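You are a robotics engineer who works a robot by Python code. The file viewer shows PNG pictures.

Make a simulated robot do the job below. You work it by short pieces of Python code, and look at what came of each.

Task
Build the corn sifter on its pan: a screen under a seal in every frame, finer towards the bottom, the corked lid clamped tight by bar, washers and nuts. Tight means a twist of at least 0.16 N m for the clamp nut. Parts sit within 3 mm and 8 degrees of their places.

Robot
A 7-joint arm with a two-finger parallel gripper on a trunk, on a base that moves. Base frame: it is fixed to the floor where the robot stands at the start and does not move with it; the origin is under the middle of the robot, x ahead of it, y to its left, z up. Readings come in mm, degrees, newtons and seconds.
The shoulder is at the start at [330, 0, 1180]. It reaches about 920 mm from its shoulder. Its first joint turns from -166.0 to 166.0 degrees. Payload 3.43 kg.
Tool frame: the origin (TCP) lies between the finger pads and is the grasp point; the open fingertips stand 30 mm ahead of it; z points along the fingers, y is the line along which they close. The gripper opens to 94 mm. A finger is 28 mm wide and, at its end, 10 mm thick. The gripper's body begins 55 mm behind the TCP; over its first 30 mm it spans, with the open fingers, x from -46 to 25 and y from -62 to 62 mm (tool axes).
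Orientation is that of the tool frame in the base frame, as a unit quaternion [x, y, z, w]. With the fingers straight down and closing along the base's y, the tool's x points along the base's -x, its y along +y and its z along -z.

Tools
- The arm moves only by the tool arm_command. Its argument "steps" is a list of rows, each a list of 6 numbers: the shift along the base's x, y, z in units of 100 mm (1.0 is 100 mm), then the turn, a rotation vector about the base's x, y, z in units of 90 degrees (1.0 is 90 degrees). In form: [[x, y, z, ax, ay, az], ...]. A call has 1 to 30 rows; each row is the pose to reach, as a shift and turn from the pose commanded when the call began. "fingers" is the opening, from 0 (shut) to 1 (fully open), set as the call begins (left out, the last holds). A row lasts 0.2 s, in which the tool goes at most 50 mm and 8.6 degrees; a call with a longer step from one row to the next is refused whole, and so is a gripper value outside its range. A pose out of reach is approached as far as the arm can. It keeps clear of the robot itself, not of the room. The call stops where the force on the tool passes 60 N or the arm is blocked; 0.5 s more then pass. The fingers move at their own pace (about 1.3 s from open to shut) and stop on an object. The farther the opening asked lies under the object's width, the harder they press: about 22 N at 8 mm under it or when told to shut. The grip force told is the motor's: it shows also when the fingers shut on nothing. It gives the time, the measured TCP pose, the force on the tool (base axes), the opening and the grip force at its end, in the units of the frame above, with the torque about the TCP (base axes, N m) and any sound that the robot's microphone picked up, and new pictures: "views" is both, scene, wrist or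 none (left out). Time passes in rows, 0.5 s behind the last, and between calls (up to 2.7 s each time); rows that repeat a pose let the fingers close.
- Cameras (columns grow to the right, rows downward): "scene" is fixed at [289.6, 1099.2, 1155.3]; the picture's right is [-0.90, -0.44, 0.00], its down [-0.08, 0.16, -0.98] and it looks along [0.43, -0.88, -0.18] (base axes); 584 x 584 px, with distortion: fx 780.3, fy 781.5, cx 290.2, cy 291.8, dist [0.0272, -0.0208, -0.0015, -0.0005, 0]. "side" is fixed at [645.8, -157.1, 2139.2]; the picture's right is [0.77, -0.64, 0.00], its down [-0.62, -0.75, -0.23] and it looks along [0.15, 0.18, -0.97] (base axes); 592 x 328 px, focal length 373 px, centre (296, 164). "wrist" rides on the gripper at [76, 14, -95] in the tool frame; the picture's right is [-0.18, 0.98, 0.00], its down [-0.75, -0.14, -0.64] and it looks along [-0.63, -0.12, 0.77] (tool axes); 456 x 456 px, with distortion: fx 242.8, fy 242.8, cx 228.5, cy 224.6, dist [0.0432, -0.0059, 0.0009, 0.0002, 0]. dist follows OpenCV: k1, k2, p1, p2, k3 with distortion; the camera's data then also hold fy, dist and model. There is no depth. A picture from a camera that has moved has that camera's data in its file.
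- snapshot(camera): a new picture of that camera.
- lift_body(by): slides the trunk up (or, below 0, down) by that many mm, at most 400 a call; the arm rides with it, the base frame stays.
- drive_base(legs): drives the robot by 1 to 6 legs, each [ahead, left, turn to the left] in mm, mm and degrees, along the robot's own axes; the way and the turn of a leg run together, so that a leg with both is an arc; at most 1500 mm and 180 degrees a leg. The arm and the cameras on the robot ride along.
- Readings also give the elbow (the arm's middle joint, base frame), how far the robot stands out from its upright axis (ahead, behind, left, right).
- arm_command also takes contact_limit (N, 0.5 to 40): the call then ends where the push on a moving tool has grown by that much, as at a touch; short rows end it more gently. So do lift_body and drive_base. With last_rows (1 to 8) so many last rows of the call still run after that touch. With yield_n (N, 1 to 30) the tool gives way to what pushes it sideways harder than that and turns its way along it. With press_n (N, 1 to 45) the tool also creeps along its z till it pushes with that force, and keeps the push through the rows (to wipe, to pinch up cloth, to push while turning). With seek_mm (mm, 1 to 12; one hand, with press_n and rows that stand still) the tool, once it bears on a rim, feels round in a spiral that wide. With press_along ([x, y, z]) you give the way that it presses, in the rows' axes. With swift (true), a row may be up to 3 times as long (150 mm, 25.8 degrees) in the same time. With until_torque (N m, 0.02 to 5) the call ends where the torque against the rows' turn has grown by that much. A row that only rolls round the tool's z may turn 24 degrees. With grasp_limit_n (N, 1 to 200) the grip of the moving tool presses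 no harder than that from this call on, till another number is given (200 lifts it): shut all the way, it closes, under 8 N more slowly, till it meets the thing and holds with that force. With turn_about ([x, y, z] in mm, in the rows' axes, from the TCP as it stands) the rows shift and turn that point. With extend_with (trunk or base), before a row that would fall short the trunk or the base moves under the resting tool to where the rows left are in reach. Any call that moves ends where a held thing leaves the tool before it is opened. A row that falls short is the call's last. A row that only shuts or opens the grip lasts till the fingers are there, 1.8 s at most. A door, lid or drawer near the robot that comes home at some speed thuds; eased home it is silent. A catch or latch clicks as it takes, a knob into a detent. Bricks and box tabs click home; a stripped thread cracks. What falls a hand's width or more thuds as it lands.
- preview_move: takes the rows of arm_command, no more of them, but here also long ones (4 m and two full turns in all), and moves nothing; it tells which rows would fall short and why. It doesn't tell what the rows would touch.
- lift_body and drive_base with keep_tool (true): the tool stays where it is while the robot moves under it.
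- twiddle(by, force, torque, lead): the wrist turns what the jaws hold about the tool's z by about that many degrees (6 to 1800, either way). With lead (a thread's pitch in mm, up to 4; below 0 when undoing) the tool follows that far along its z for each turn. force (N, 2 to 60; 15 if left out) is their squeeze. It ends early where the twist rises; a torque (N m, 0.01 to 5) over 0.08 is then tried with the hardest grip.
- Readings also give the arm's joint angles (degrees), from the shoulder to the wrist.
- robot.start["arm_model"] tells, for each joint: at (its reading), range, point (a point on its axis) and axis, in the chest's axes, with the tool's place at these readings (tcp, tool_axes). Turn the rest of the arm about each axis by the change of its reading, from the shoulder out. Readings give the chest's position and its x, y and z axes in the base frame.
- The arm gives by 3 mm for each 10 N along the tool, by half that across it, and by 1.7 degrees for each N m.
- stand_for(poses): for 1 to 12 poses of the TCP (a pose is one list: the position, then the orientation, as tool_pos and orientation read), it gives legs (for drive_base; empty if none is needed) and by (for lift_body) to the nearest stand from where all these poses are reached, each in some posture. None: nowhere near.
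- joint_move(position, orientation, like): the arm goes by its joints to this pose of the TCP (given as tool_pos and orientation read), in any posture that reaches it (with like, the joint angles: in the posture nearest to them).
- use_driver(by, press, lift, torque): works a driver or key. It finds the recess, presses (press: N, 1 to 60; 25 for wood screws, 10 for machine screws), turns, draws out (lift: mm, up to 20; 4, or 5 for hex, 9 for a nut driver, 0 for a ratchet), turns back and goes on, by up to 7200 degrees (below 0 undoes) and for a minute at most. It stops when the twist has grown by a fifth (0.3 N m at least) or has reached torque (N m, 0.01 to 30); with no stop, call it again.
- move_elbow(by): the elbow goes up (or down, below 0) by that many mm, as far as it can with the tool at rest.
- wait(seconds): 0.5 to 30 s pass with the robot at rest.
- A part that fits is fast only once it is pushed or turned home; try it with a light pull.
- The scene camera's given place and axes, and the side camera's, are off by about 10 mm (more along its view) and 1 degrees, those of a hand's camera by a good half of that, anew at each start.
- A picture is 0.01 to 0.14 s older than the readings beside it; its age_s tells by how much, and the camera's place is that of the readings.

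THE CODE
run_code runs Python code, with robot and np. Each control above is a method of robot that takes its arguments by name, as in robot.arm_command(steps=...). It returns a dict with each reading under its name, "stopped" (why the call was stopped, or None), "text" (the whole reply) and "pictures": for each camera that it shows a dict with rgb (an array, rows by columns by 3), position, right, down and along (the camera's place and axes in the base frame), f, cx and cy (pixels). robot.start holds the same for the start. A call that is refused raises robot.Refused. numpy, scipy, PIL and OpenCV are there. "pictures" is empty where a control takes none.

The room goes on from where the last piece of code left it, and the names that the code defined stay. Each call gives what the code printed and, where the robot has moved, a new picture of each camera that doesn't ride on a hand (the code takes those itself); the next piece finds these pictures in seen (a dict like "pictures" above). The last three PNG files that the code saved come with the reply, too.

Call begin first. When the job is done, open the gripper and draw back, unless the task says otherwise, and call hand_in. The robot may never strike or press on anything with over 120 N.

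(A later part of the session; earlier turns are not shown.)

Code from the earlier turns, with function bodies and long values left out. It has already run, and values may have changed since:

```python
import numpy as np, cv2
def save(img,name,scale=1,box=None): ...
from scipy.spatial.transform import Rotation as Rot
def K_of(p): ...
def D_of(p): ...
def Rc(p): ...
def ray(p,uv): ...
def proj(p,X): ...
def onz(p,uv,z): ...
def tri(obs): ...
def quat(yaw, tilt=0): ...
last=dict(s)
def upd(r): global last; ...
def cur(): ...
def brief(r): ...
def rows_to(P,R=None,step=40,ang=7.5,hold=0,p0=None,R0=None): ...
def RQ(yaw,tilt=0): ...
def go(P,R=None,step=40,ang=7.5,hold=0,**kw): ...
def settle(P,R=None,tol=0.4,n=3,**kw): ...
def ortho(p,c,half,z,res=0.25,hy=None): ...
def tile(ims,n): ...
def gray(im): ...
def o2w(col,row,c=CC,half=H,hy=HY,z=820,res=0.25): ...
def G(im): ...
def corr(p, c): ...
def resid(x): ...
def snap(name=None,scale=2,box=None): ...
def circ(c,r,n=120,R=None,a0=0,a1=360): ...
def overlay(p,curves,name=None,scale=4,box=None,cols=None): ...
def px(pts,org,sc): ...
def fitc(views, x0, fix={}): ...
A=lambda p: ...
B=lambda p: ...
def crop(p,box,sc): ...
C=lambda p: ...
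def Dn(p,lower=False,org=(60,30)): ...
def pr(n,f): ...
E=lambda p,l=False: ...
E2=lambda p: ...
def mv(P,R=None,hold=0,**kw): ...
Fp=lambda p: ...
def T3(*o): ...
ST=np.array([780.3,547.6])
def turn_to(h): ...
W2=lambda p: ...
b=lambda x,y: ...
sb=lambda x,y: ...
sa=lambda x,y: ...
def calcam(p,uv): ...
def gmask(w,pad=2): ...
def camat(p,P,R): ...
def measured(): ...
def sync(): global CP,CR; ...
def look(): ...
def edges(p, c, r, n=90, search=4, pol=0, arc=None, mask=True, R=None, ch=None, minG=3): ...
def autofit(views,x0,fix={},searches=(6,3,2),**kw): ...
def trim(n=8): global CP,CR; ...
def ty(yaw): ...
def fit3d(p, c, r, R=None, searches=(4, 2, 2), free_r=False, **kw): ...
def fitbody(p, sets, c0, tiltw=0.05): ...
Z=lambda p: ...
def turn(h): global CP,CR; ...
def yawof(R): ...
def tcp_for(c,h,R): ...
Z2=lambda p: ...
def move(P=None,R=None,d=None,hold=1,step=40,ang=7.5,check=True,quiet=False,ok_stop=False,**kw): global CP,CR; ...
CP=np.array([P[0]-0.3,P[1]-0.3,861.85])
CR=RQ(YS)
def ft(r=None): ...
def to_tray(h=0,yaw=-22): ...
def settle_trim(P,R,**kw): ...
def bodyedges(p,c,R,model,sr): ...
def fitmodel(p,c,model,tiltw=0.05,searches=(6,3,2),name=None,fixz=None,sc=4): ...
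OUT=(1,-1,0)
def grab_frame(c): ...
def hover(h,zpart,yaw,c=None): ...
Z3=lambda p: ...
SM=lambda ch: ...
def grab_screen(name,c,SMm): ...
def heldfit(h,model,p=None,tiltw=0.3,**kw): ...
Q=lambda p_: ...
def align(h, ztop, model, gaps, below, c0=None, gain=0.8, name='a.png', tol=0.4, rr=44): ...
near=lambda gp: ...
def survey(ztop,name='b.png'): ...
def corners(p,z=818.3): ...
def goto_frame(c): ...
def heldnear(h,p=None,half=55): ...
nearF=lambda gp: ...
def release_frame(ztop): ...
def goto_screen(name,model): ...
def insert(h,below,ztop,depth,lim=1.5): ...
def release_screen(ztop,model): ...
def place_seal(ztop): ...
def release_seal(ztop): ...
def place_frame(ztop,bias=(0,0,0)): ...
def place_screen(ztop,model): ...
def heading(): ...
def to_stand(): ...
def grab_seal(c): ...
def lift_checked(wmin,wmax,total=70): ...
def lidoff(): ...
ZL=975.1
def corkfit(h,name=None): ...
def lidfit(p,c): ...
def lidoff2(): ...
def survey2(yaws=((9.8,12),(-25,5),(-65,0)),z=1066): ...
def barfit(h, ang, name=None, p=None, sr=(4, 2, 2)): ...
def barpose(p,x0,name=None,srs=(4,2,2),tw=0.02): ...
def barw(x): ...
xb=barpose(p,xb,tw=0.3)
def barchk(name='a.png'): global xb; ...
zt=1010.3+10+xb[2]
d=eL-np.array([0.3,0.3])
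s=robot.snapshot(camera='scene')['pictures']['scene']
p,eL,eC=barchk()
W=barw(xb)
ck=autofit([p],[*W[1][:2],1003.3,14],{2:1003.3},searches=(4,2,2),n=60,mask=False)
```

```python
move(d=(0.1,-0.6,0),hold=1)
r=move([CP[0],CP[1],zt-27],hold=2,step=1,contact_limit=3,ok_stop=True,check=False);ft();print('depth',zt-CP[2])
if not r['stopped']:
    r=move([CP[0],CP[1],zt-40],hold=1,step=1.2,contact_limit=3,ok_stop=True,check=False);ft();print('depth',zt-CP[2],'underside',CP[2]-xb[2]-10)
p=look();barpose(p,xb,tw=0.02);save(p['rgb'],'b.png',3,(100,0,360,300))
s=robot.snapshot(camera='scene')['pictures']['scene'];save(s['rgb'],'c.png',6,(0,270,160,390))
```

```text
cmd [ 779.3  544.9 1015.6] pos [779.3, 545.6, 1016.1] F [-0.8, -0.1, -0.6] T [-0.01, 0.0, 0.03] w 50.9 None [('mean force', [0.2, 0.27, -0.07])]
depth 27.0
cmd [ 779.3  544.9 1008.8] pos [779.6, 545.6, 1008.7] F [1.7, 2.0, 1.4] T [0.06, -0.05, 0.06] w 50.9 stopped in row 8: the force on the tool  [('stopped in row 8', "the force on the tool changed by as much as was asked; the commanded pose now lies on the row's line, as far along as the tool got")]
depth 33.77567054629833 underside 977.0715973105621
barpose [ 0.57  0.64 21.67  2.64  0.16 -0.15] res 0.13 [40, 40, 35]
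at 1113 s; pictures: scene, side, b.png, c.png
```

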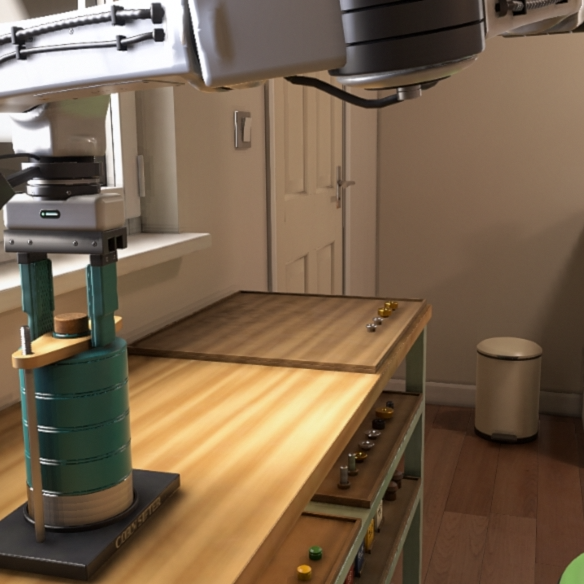

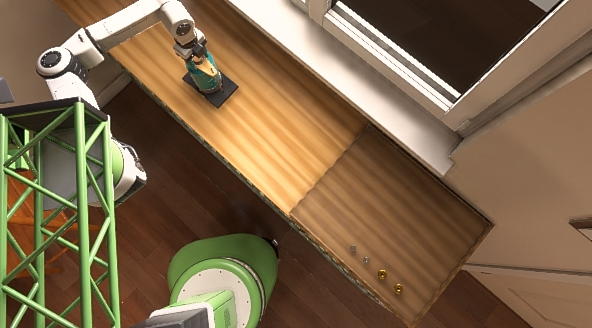

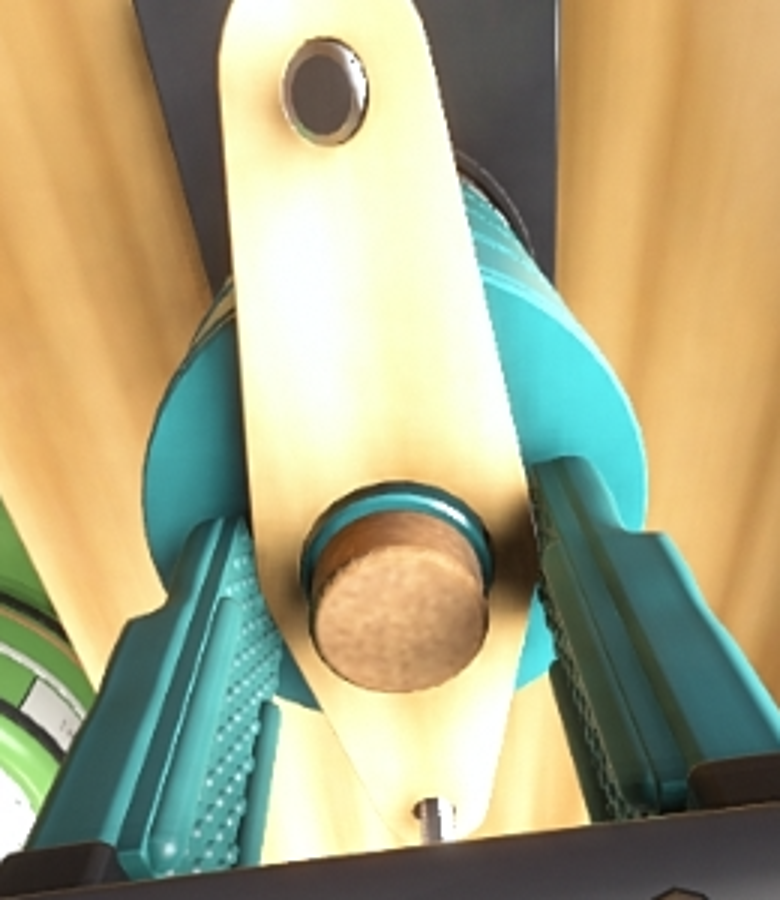

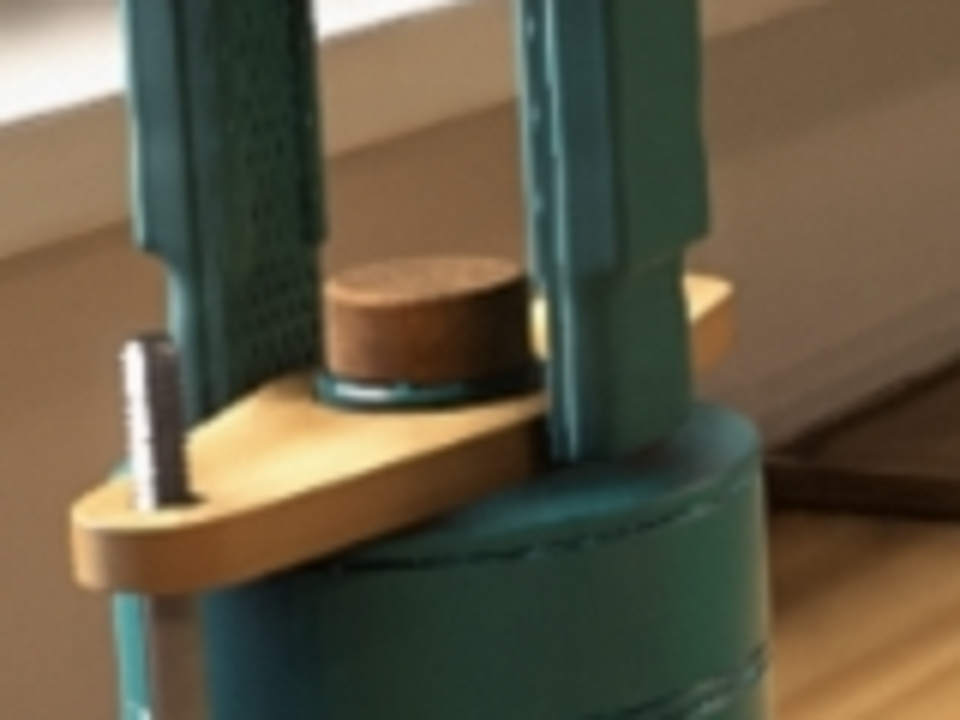

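```python
for k in range(4):
    r=move(d=(0,0,-1),hold=4,step=1,check=False);ft()
    if r['mean force'][2]>4.5: break
p=look();barpose(p,xb,tw=0.02)
s=robot.snapshot(camera='scene')['pictures']['scene'];save(s['rgb'],'c.png',6,(0,270,160,390))
```

```text
cmd [ 779.3  544.9 1007.8] pos [779.4, 545.7, 1008.5] F [2.2, 0.9, 0.7] T [0.03, -0.09, 0.03] w 50.9 None [('mean force', [2.33, 1.45, 0.47])]
cmd [ 779.3  544.9 1006.8] pos [778.8, 546.3, 1009.0] F [2.7, 1.0, 2.0] T [0.07, -0.04, 0.07] w 50.9 None [('mean force', [2.73, 1.33, 2.09])]
cmd [ 779.3  544.9 1005.8] pos [778.8, 546.3, 1008.9] F [3.8, 1.1, 3.6] T [0.04, 0.01, 0.04] w 50.9 None [('mean force', [2.54, 1.26, 3.06])]
off by [-0.5  1.4  4.1]
cmd [ 779.3  544.9 1004.8] pos [778.8, 546.3, 1008.9] F [1.8, 1.3, 7.6] T [0.04, 0.07, 0.05] w 50.9 None [('mean force', [2.08, 1.07, 7.8])]
barpose [ 0.56  0.65 21.51  2.66  0.61  1.84] res 0.17 [40, 39, 33]
at 1117 s; pictures: scene, side, c.png
```

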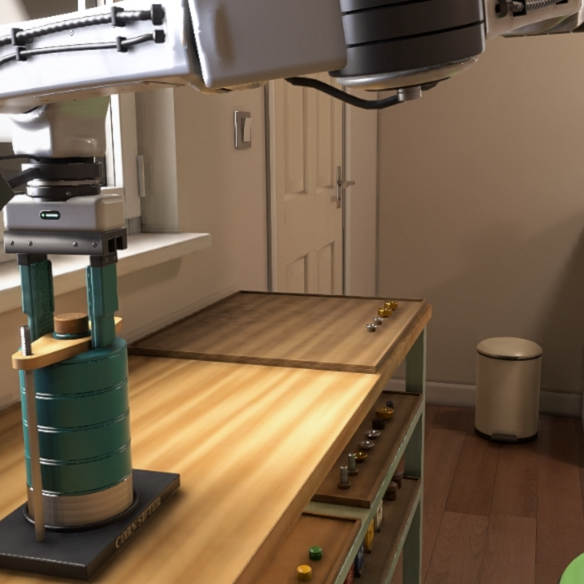

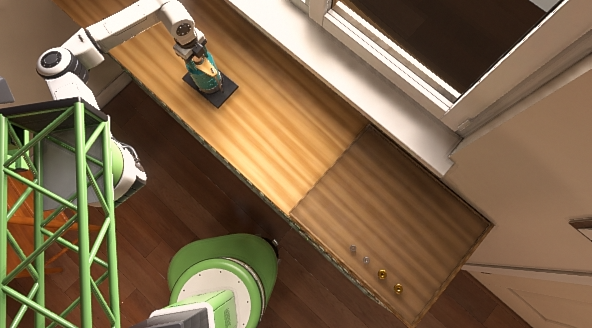

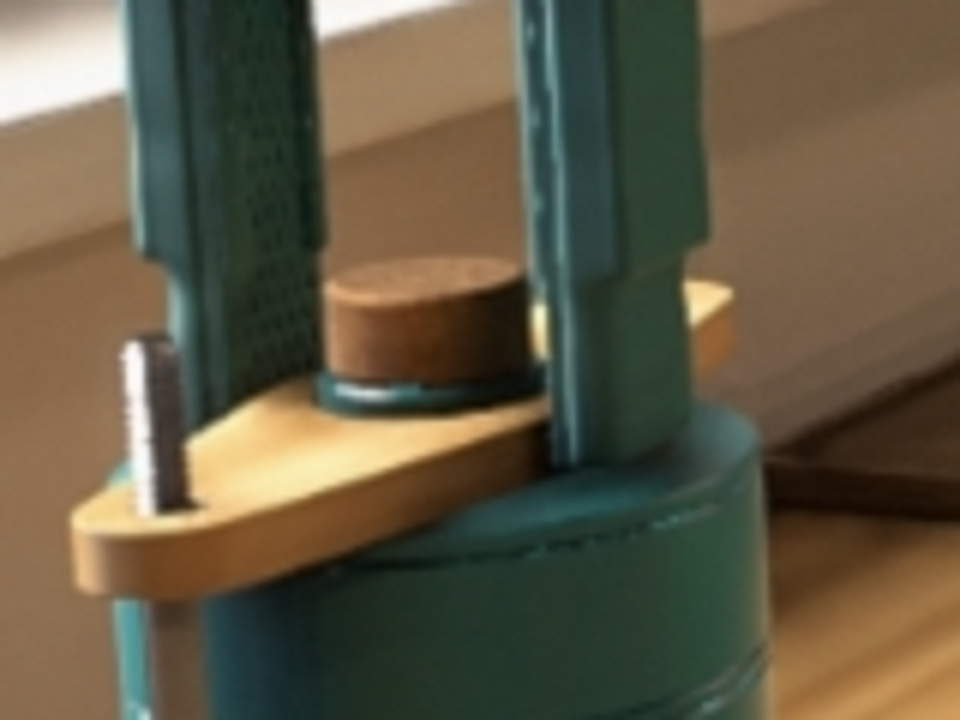

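```python
move([CP[0]+0.7,CP[1]+0.7,1007.5],hold=4,step=1,check=False);ft()
move(fingers=66/94,hold=5);ft()
move(d=(0,0,58),step=8,hold=2,contact_limit=4)
move(fingers=1,hold=2)
p1=look();save(p1['rgb'],'a.png',3,(100,0,360,300))
move([ST[0]+12,ST[1],1066],RQ(9.8),hold=3)
p2=look();save(p2['rgb'],'b.png',3,(80,0,400,240))
s=robot.snapshot(camera='scene')['pictures']['scene'];save(s['rgb'],'c.png',6,(0,270,160,390))
```

```text
cmd [ 780.   545.6 1007.5] pos [780.0, 547.1, 1009.5] F [0.5, -1.4, 1.2] T [0.01, -0.04, 0.02] w 50.9 None [('mean force', [0.85, -0.93, 1.2])]
cmd [ 780.   545.6 1007.5] pos [778.9, 546.7, 1007.4] F [0.5, 0.0, -0.2] T [0.03, -0.02, 0.02] w 65.7 None [('mean force', [0.07, -0.43, 0.07])]
at 1129 s; pictures: scene, side, a.png, b.png, c.png
```

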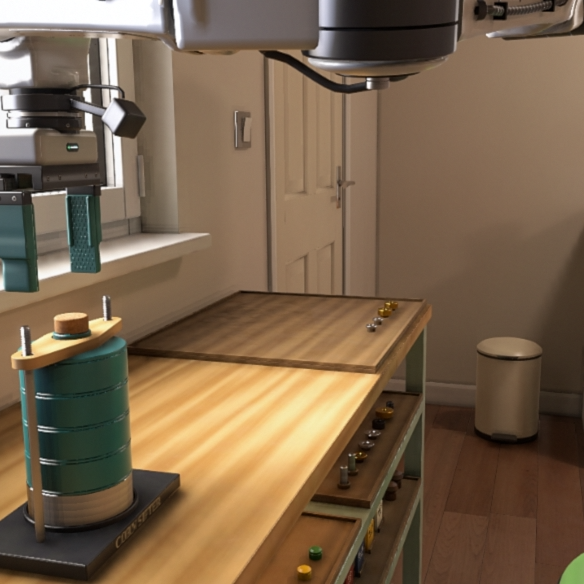

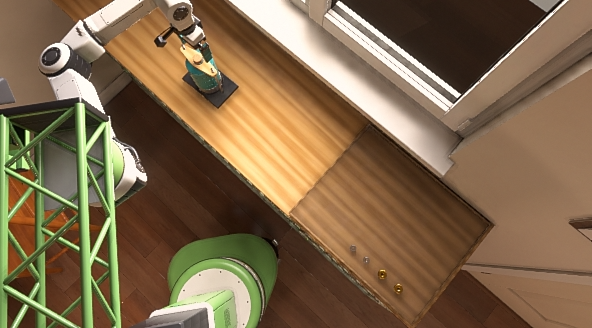

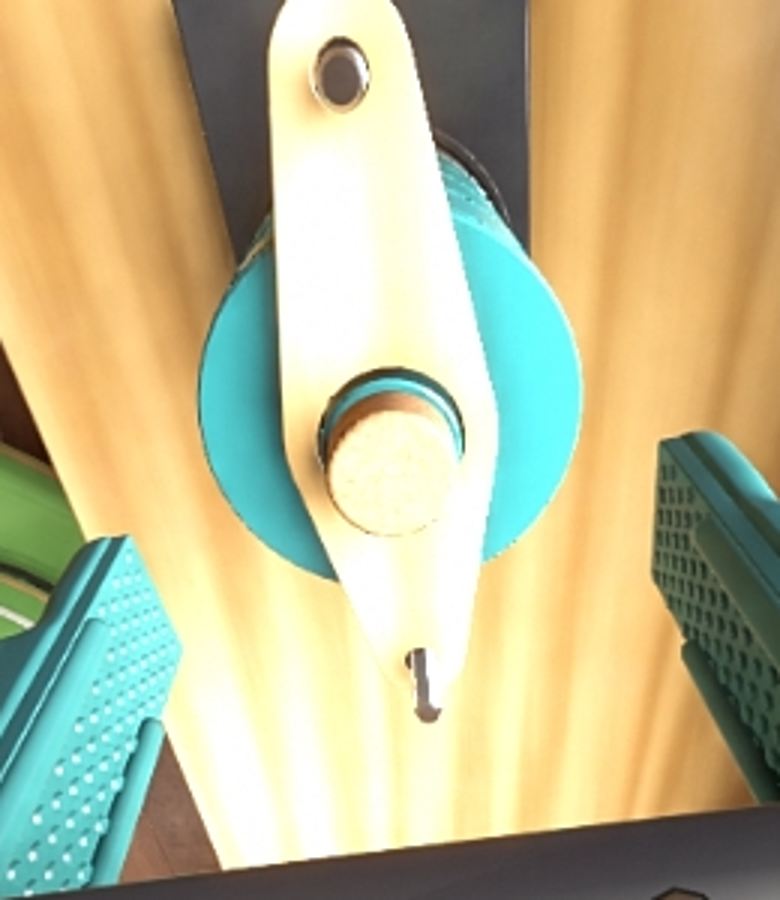

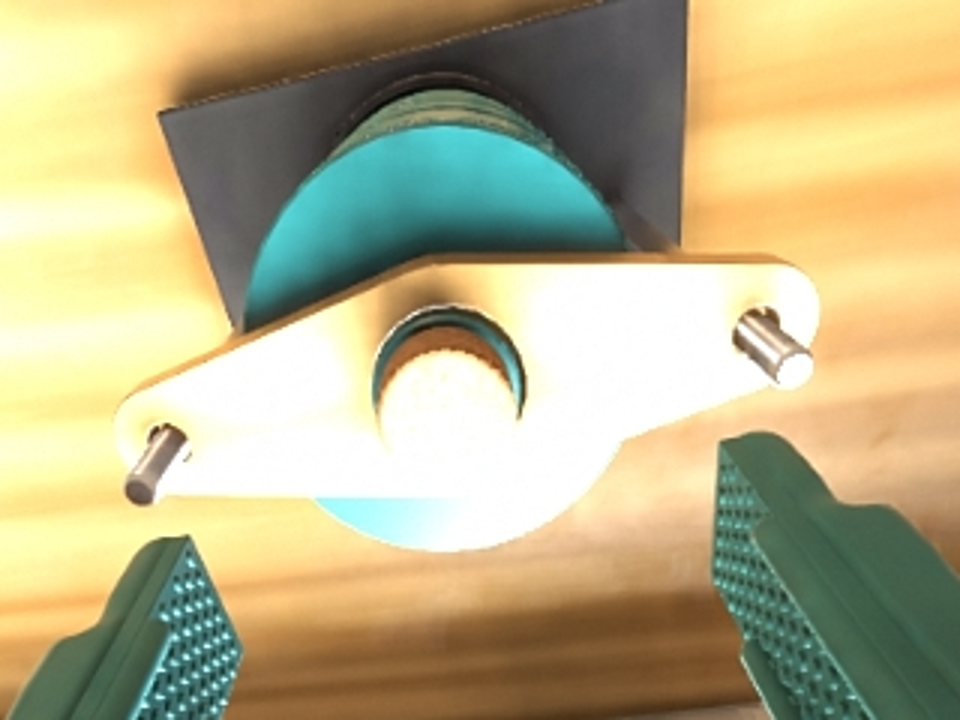

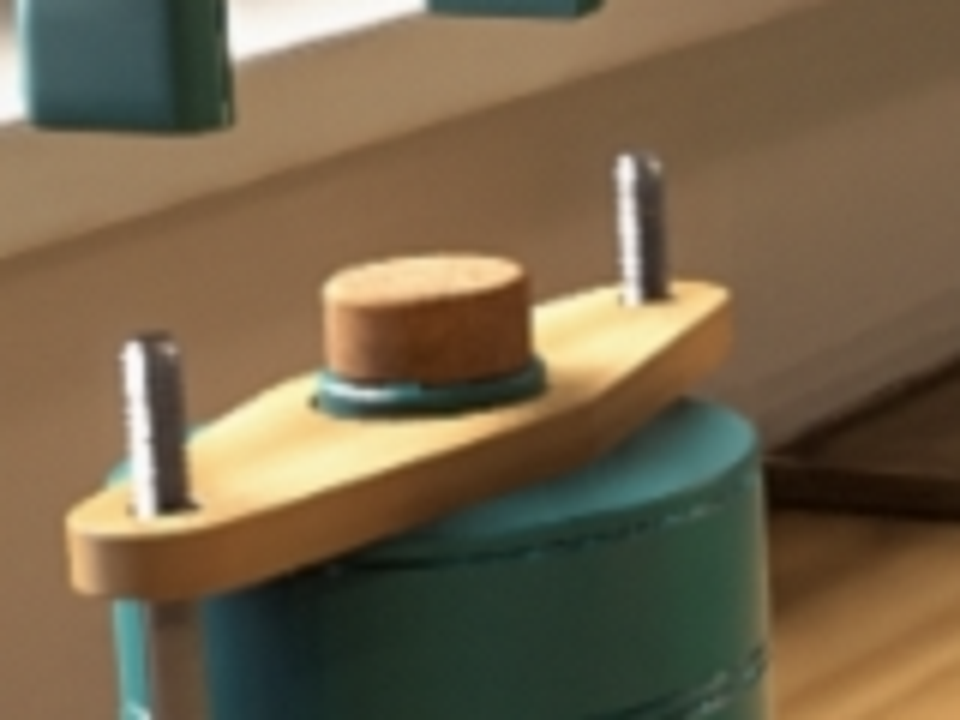

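```python
to_tray(0,-22)
W1=np.array([783,-273.8,822.5]);W2=np.array([791.3,-332.1,822.5]);N1=np.array([802.2,-402.3,825]);N2=np.array([811,-469,825.])
move([W1[0]+10,W1[1]-10,930],RQ(-82),fingers=0.6,hold=1);brief(last)
move([W1[0],W1[1]-5,868],hold=3);brief(last)
w1=look();save(w1['rgb'],'a.png',3,(100,60,360,300))
move([W2[0]+5,W2[1]-40,868],hold=3)
w2=look();save(w2['rgb'],'b.png',3,(100,0,360,300))
```

```text
pos [792.2, -283.1, 931.7] q [0.656, 0.755, 0.003, 0.0] F [-0.3, 0.5, -0.1] T [-0.01, 0.0, -0.01] w 56.7 0.0 stop None J [-20.8, 63.3, 104.2, 121.0, -60.0, -92.8, -21.5] elb [898.0, 29.7, 1140.3] {}
pos [782.5, -277.9, 868.4] q [0.656, 0.755, 0.003, 0.0] F [0.1, 0.4, -0.4] T [0.02, 0.03, -0.01] w 56.7 0.0 stop None J [-22.6, 59.5, 112.0, 116.5, -53.1, -86.7, -19.7] elb [881.2, 36.2, 1117.4] {}
at 1138 s; pictures: scene, side, a.png, b.png
```

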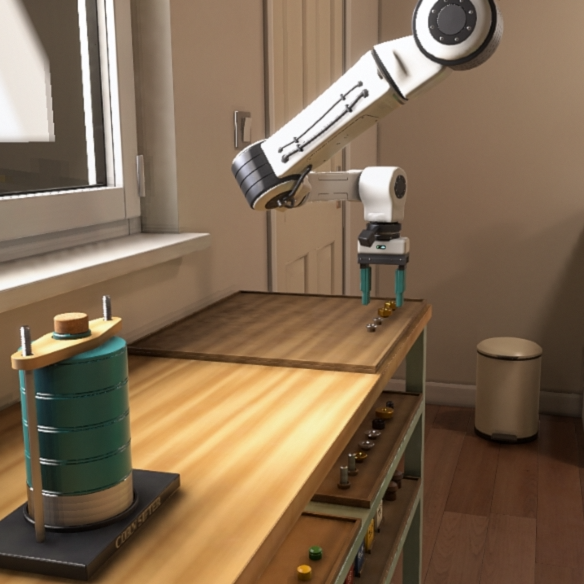

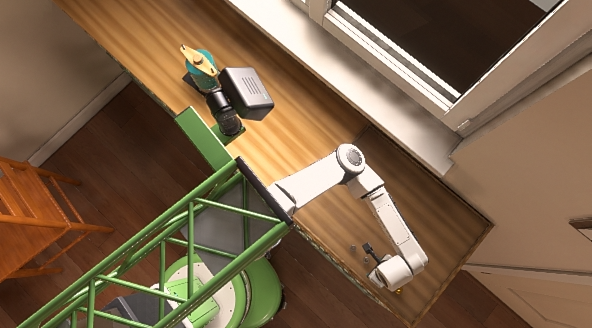

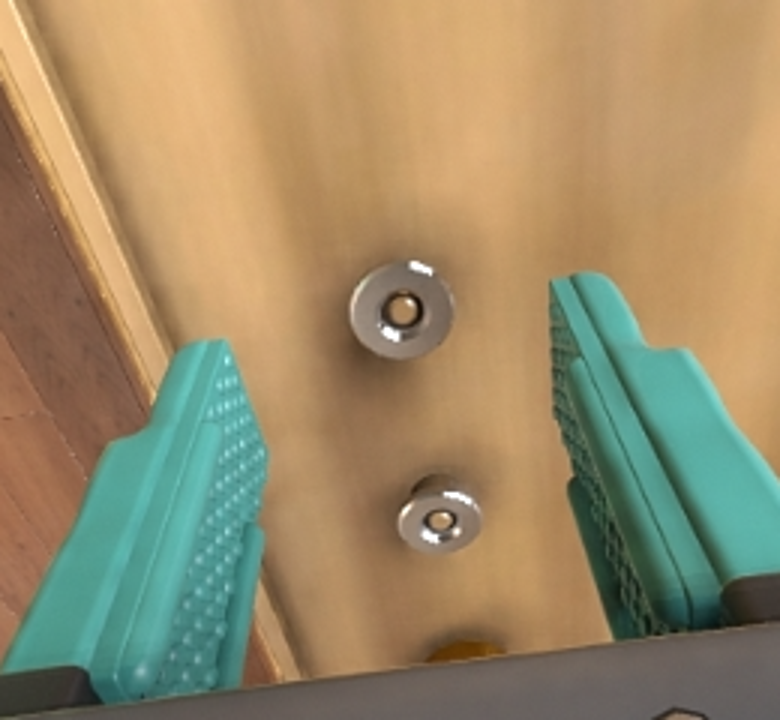

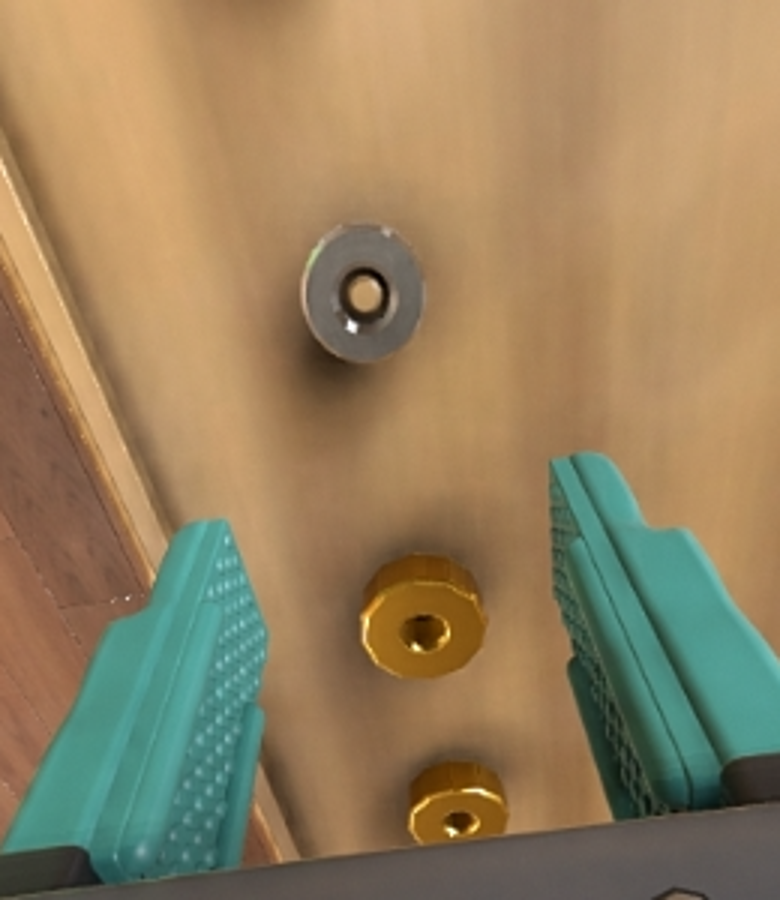

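```python
from PIL import Image
def mont(items,name):
    ims=[Image.fromarray(np.asarray(p['rgb'])).crop(b).resize(((b[2]-b[0])*s,(b[3]-b[1])*s),Image.BICUBIC) for p,b,s in items]
    W=sum(i.width for i in ims);H=max(i.height for i in ims);M=Image.new('RGB',(W,H));x=0
    for i in ims: M.paste(i,(x,0));x+=i.width
    M.save(name)
mont([(w1,(210,140,260,190),10),(w1,(222,208,272,258),10)],'a.png')
mont([(w2,(195,68,250,128),9),(w2,(215,175,270,235),9)],'b.png')
f1=autofit([w1],[*W1,10.6],{2:822.5},searches=(7,3,2),n=60,mask=False);print(f1)
f2=autofit([w1,w2],[*W2,10.6],searches=(7,3,2),n=60,mask=False);print(f2)
for p in (w1,w2): print(autofit([p],f2[0],{2:822.5},searches=(3,2,2),n=60,mask=False))
```

```text
(array([ 782.1153168 , -272.33541226,  822.5       ,    7.62173064]), np.float64(0.5614080506870232), 39)
(array([ 792.77214683, -331.29565437,  823.40320241,   10.28451587]), np.float64(0.4938077445917055), 110)
(array([ 792.54612366, -329.87964405,  822.5       ,    8.98516939]), np.float64(0.8120825534186655), 51)
(array([ 792.79072564, -331.54755956,  822.5       ,   10.25366002]), np.float64(0.30333831847393417), 60)
at 1138 s; pictures: a.png, b.png
```

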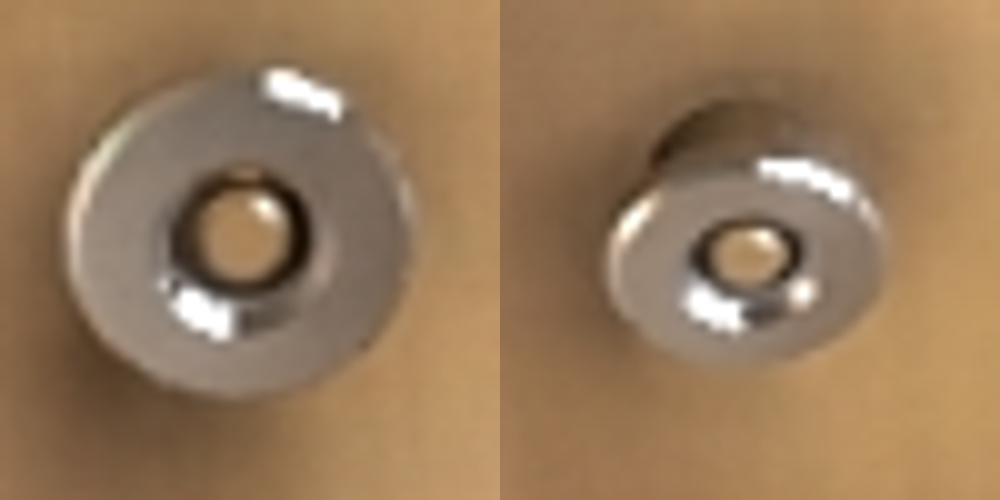

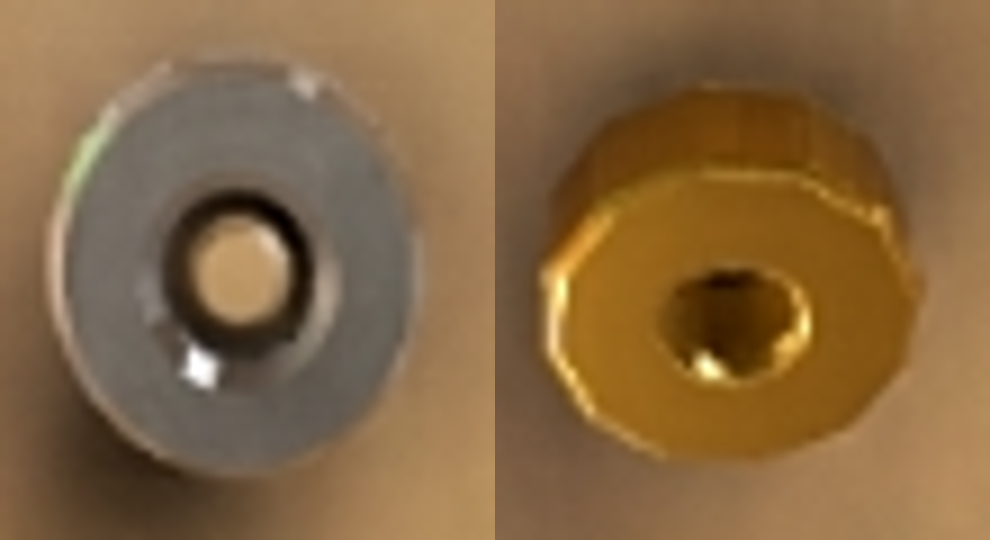

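```python
GO=(1,0,-1)
move([W1[0]-8,W1[1]+58,856],hold=3);w3=look()
move([W1[0]+8,W1[1]-55,862],hold=3);w4=look()
for p in (w1,w3,w4): print(autofit([p],[783,-274,822.5,10.5],{2:822.5},searches=(7,3,2),n=60,mask=False,ch=GO))
f1=autofit([w1,w3,w4],[783,-274,822.5,10.5],searches=(6,3,2),n=60,mask=False,ch=GO);print(f1)
f2=autofit([w1,w2,w4],[792,-332,822.5,10.5],searches=(6,3,2),n=60,mask=False,ch=GO);print(f2)
c=f1[0]
uv=proj(w3,np.array([c[:3]]))[0].astype(int)
overlay(w3,[circ(c[:3],c[3],30),circ([c[0],c[1],808],7.5,30)],'a.png',14,(uv[0]-30,uv[1]-35,uv[0]+30,uv[1]+25))
save(w3['rgb'],'b.png',14,(uv[0]-30,uv[1]-35,uv[0]+30,uv[1]+25))
```

```text
(array([ 785.25949172, -274.0206153 ,  822.5       ,   10.59137298]), np.float64(0.18496711368914917), 60)
(array([ 784.80981796, -270.32777771,  822.5       ,   10.71027388]), np.float64(0.17515660312349723), 57)
(array([ 786.44248345, -271.54096937,  822.5       ,    9.9601858 ]), np.float64(0.12282607920792289), 60)
(array([ 785.31412559, -277.39709902,  815.44028548,   11.24124149]), np.float64(0.23374687769073305), 128)
(array([ 793.07763691, -330.3931352 ,  824.53057447,   10.34724328]), np.float64(0.42785313235063566), 133)
at 1140 s; pictures: scene, side, a.png, b.png
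```

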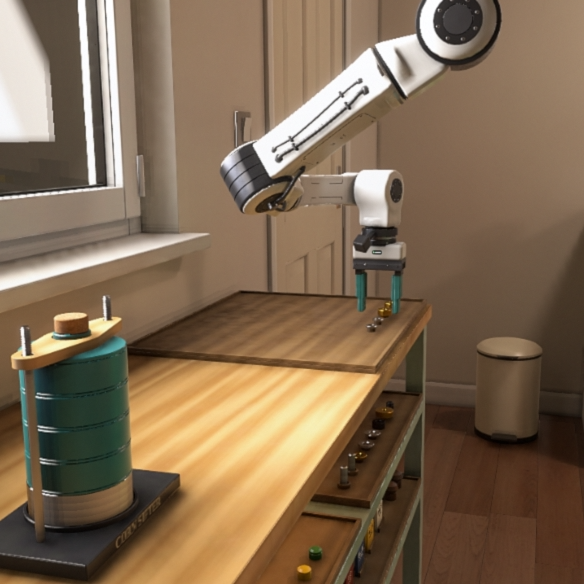

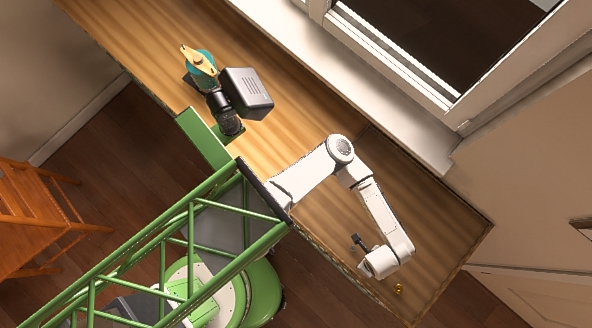

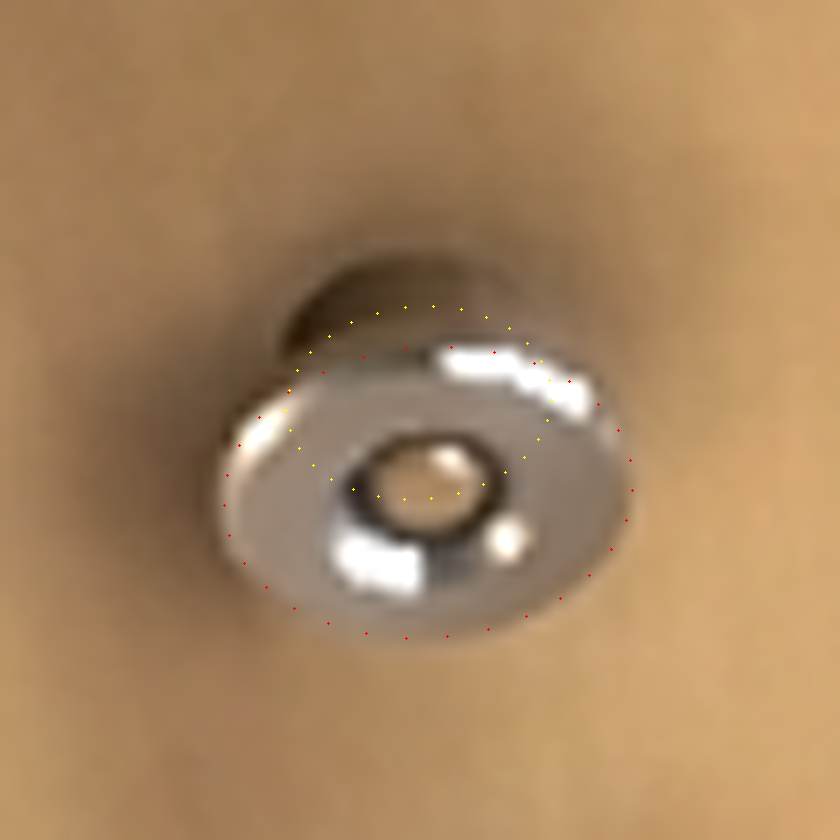

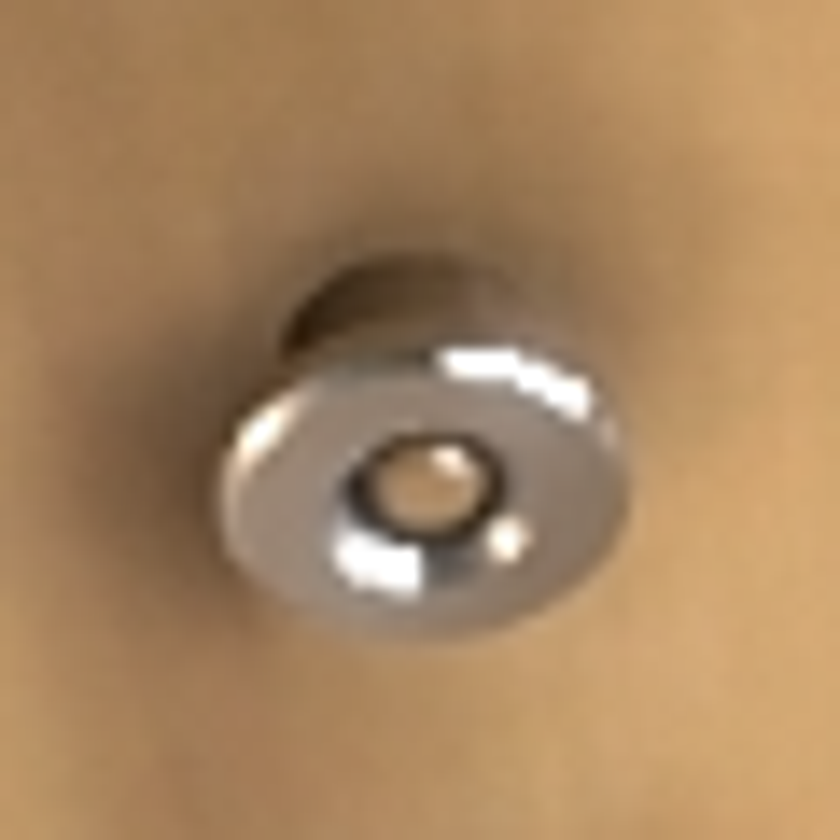

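```python
org=np.array([uv[0]-30,uv[1]-35])
cur=[]
for z in (818,820,822,824):
    f=autofit([w3],[784.8,-270.3-(822.5-z)*1.0,z,10.6],{2:z},searches=(4,2,2),n=60,mask=False,ch=GO);c=f[0]
    q=(proj(w3,circ([c[0],c[1],808],7.2,200))+0.5-org)*14
    print(z,c.round(2),'foot top row',q[:,1].min().round(),'left',q[:,0].min().round())
    cur.append(circ([c[0],c[1],808],7.2,40))
overlay(w3,cur,'a.png',14,(uv[0]-30,uv[1]-35,uv[0]+30,uv[1]+25))
s=seen['scene'];save(s['rgb'],'c.png',20,(358,300,404,340))
```

```text
818 [ 785.15 -274.81  818.     11.09] foot top row 276.0 left 288.0
820 [ 785.   -272.82  820.     10.92] foot top row 248.0 left 285.0
822 [ 784.85 -270.83  822.     10.75] foot top row 220.0 left 281.0
824 [ 784.7  -268.83  824.     10.58] foot top row 192.0 left 278.0
at 1140 s; pictures: a.png, c.png
```

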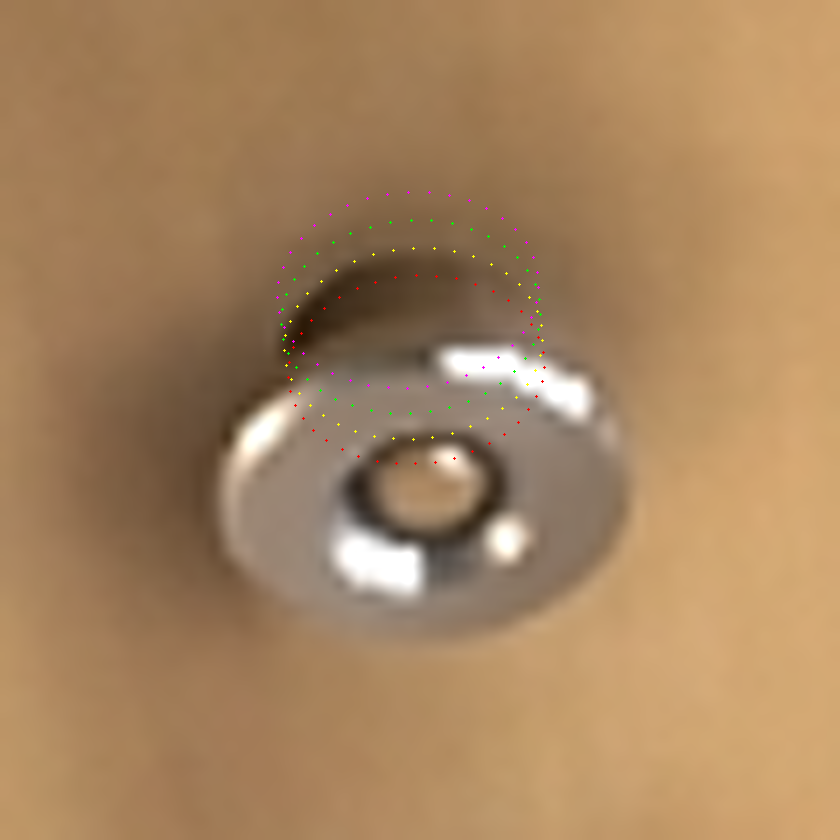

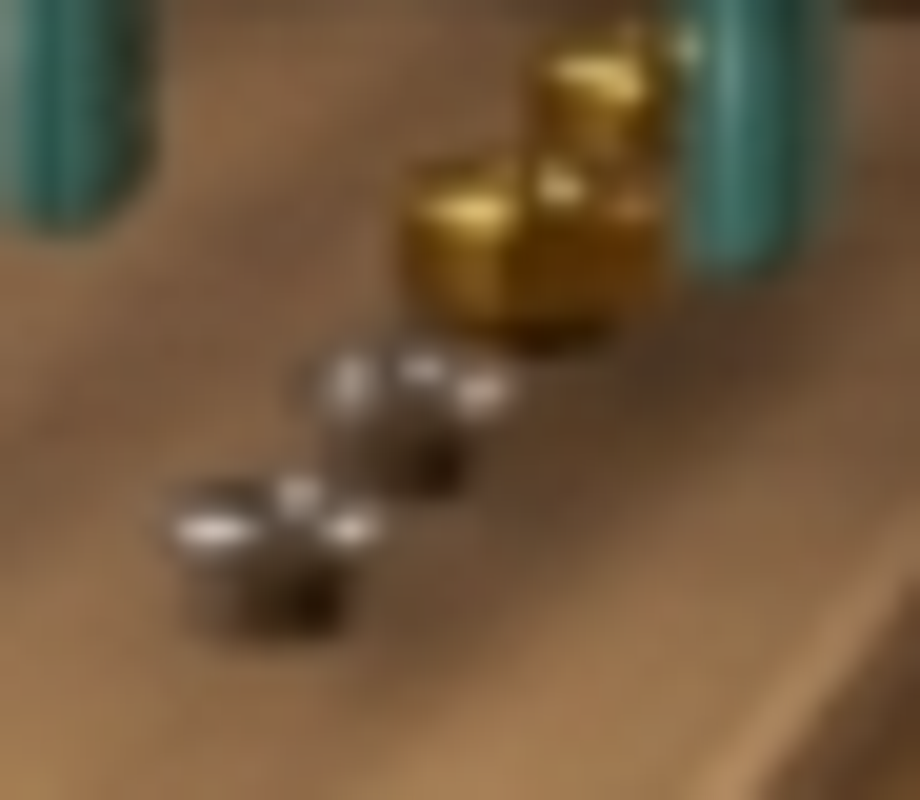

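```python
ZW=819.7
def wfit(c,name=None,sr=(5,3,2),mask=True,p=None):
    p=p or look();f=autofit([p],[*c,10.8],{2:c[2]},searches=sr,n=60,mask=mask,ch=GO)
    h=CR.inv().apply(f[0][:3]-CP);print('washer',f[0].round(2),round(f[1],2),f[2],'tool',h.round(2))
    if name:
        uv=proj(p,np.array([f[0][:3]]))[0].astype(int)
        overlay(p,[circ(f[0][:3],f[0][3],40)],name,9,(uv[0]-50,uv[1]-45,uv[0]+50,uv[1]+45))
    return f[0][:3],h
W1=np.array([785.3,-273.8,ZW])
move([W1[0],W1[1],868],fingers=34/94,hold=2)
print(settle_trim([W1[0],W1[1],853],RQ(-82)))
c,h=wfit(W1,sr=(7,3,2))
dd=CR.apply([h[0]*0.8,(h[1]-0.4)*0.8,0])
move([CP[0]+dd[0],CP[1]+dd[1],842],hold=3,contact_limit=3,step=3);ft()
c,h=wfit(c,'a.png')
```

```text
[-0.27  0.23  0.08  0.23 -0.09  0.03]
washer [ 785.64 -273.97  819.7    10.47] 0.25 54 tool [-0.22  0.31 33.3 ]
cmd [ 785.3 -274.   842. ] pos [785.5, -272.6, 841.6] F [0.7, 0.1, 0.2] T [-0.01, -0.02, 0.03] w 33.7 None [('mean force', [-0.15, -0.09, 0.16])]
washer [ 784.42 -274.68  819.7    10.66] 0.27 43 tool [-0.57 -0.93 22.3 ]
at 1145 s; pictures: scene, side, a.png
```

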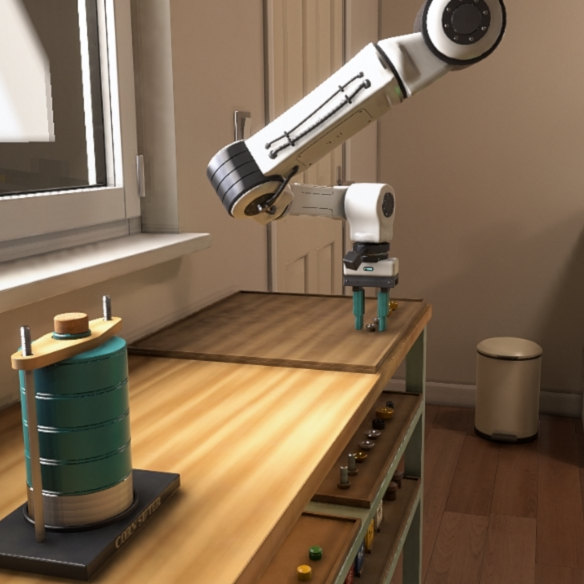

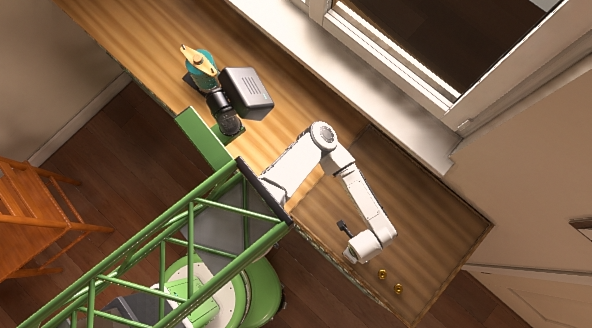

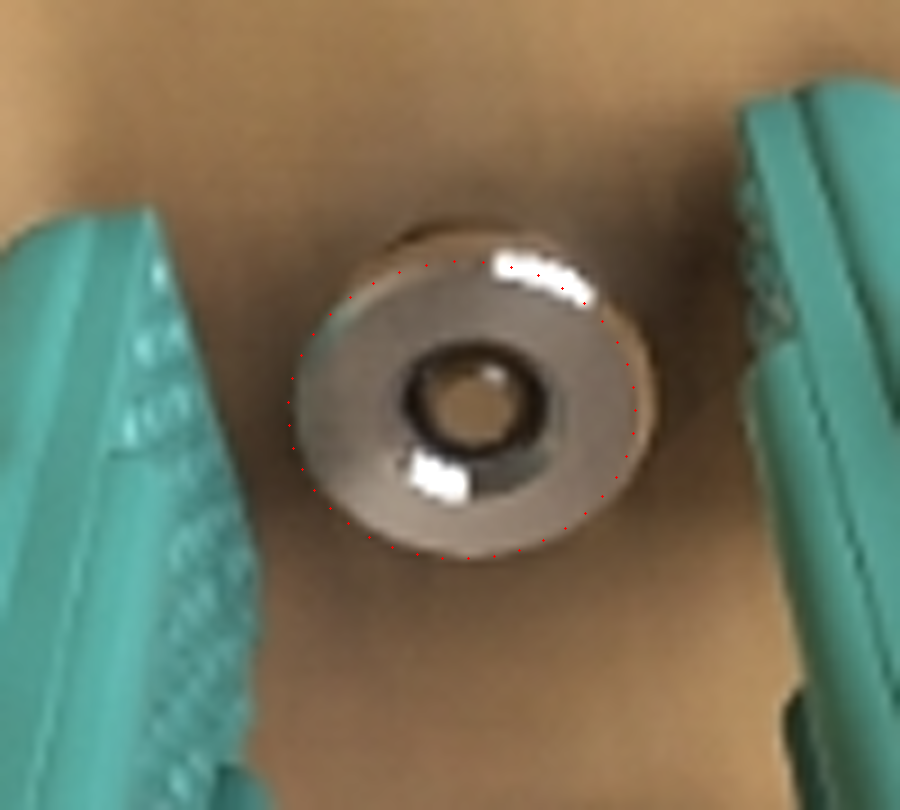

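```python
p=look();f=autofit([p],[785.3,-274,ZW,4.4],{2:ZW},searches=(4,2,2),n=40,mask=False,pol=1);print(f,CR.inv().apply(f[0][:3]-CP))
move(fingers=26/94,hold=4);ft()
move(fingers=0,hold=5);ft()
ps=[look()]
for dz in (2,3,5,5):
    move(d=(0,0,dz),step=1.5,hold=1);print(last['grip_width']);ps.append(look())
    assert 18<last['grip_width']<23
mont([(q,(200,150,265,225),5) for q in (ps[0],ps[2],ps[4])],'a.png')
save(ps[4]['rgb'],'b.png',12,(195,150,270,225))
```

```text
(array([ 785.21137534, -273.55614476,  819.7       ,    4.33132359]), np.float64(0.11018071978667601), 40) [4.28041024e-01 1.45398569e-02 2.23000000e+01]
cmd [ 785.3 -274.   842. ] pos [784.3, -274.2, 841.7] F [-0.5, -0.1, 0.6] T [-0.01, 0.01, -0.01] w 25.5 None [('mean force', [0.04, -0.08, -0.02])]
cmd [ 785.3 -274.   842. ] pos [784.6, -274.2, 843.1] F [0.1, 0.6, 0.9] T [0.01, 0.04, 0.0] w 20.2 None [('mean force', [-0.38, 0.11, 0.4])]
20.2
20.2
20.2
20.2
at 1153 s; pictures: scene, side, a.png, b.png
```

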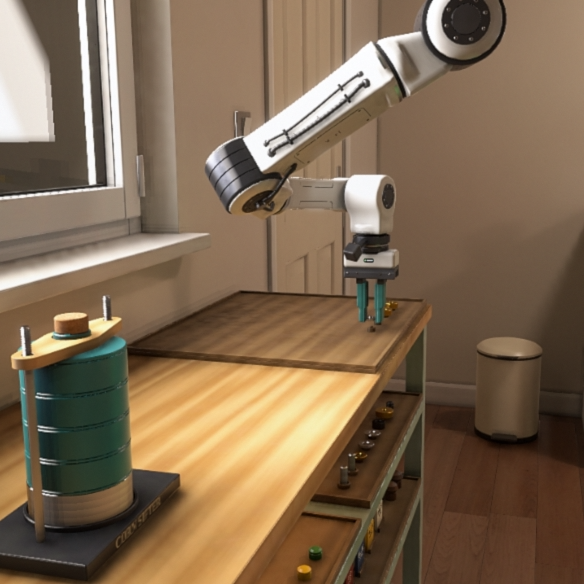

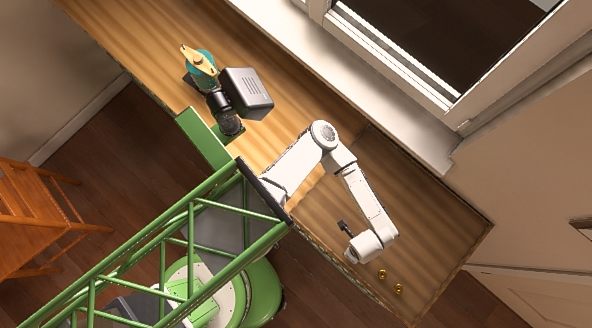

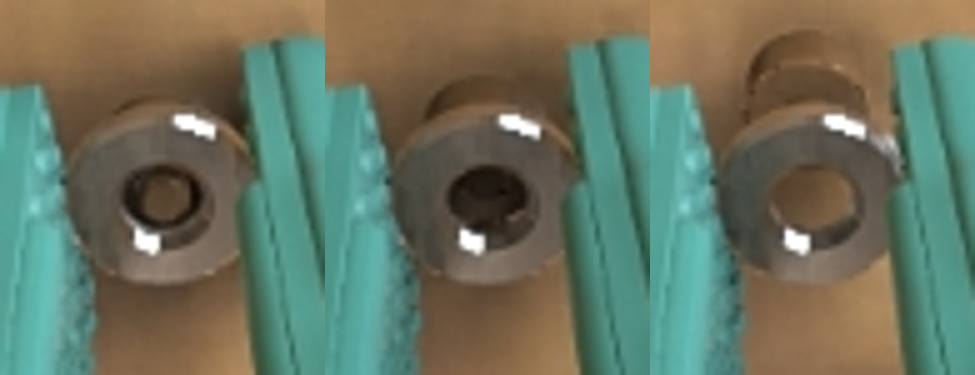

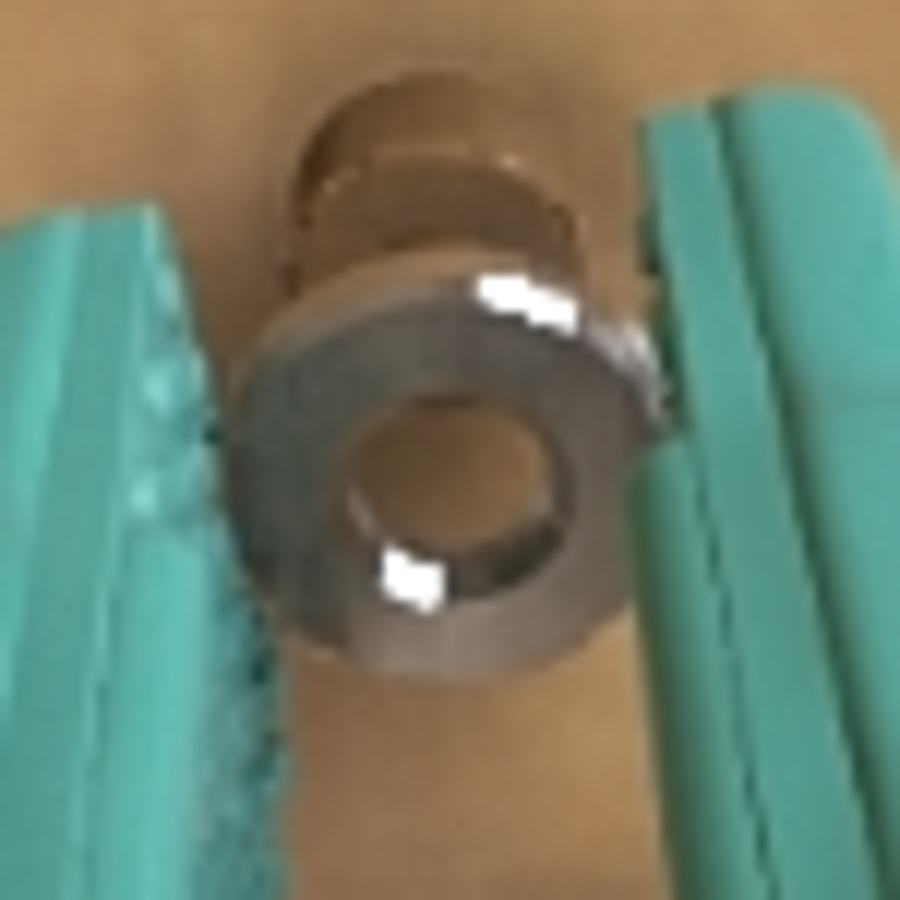

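```python
def toolpt(p,uv,z):
    o=CR.inv().apply(np.array(p['position'])-CP);d=CR.inv().apply(ray(p,np.atleast_2d(uv)))
    return o+d*((z-o[2])/d[:,2])[:,None]
p=ps[4];q=(np.array([[448,477],[346,480],[553,470],[446,404],[452,553]])/12)+[195,150]-0.5
print(toolpt(p,q,22.3).round(2))
for dz in (8,10,12,15): move(d=(0,0,dz),step=4,hold=1);print(last['grip_width'],end=' ')
pw0=look()
def carry(wmin,wmax):
    move([CP[0]+60,CP[1]+20,CP[2]+15],step=10,hold=0);assert wmin<last['grip_width']<wmax
    P=np.array([248,-49,0])+Rot.from_euler('z',heading(),degrees=True).apply([672,-120,1100])
    move(P,step=20,hold=0);assert wmin<last['grip_width']<wmax
    turn(60);assert wmin<last['grip_width']<wmax
carry(18,23);ft()
pw1=look()
mont([(q,(200,150,265,225),7) for q in (pw0,pw1)],'a.png')
```

```text
[[ 0.92  0.46 22.3 ]
 [ 1.64 -4.16 22.3 ]
 [ 0.38  5.24 22.3 ]
 [ 4.68  1.03 22.3 ]
 [-3.17 -0.07 22.3 ]]
20.2 20.2 20.2 20.2 Traceback (most recent call last):
  File "code137", line 13, in carry
    turn(60);assert wmin<last['grip_width']<wmax
    ~~~~^^^^
  File "code35", line 4, in turn
    turn_to(h);offs.clear();sync()
                            ~~~~^^
  File "code29", line 14, in sync
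    CP,CR=measured()
          ~~~~~~~~^^
  File "code29", line 9, in measured
    Rm=Rot.from_matrix(Rc(p).T@Mn);P0,R0=cur()
                                         ~~~^^
TypeError: 'list' object is not callable
at 1165 s; pictures: scene, side
```

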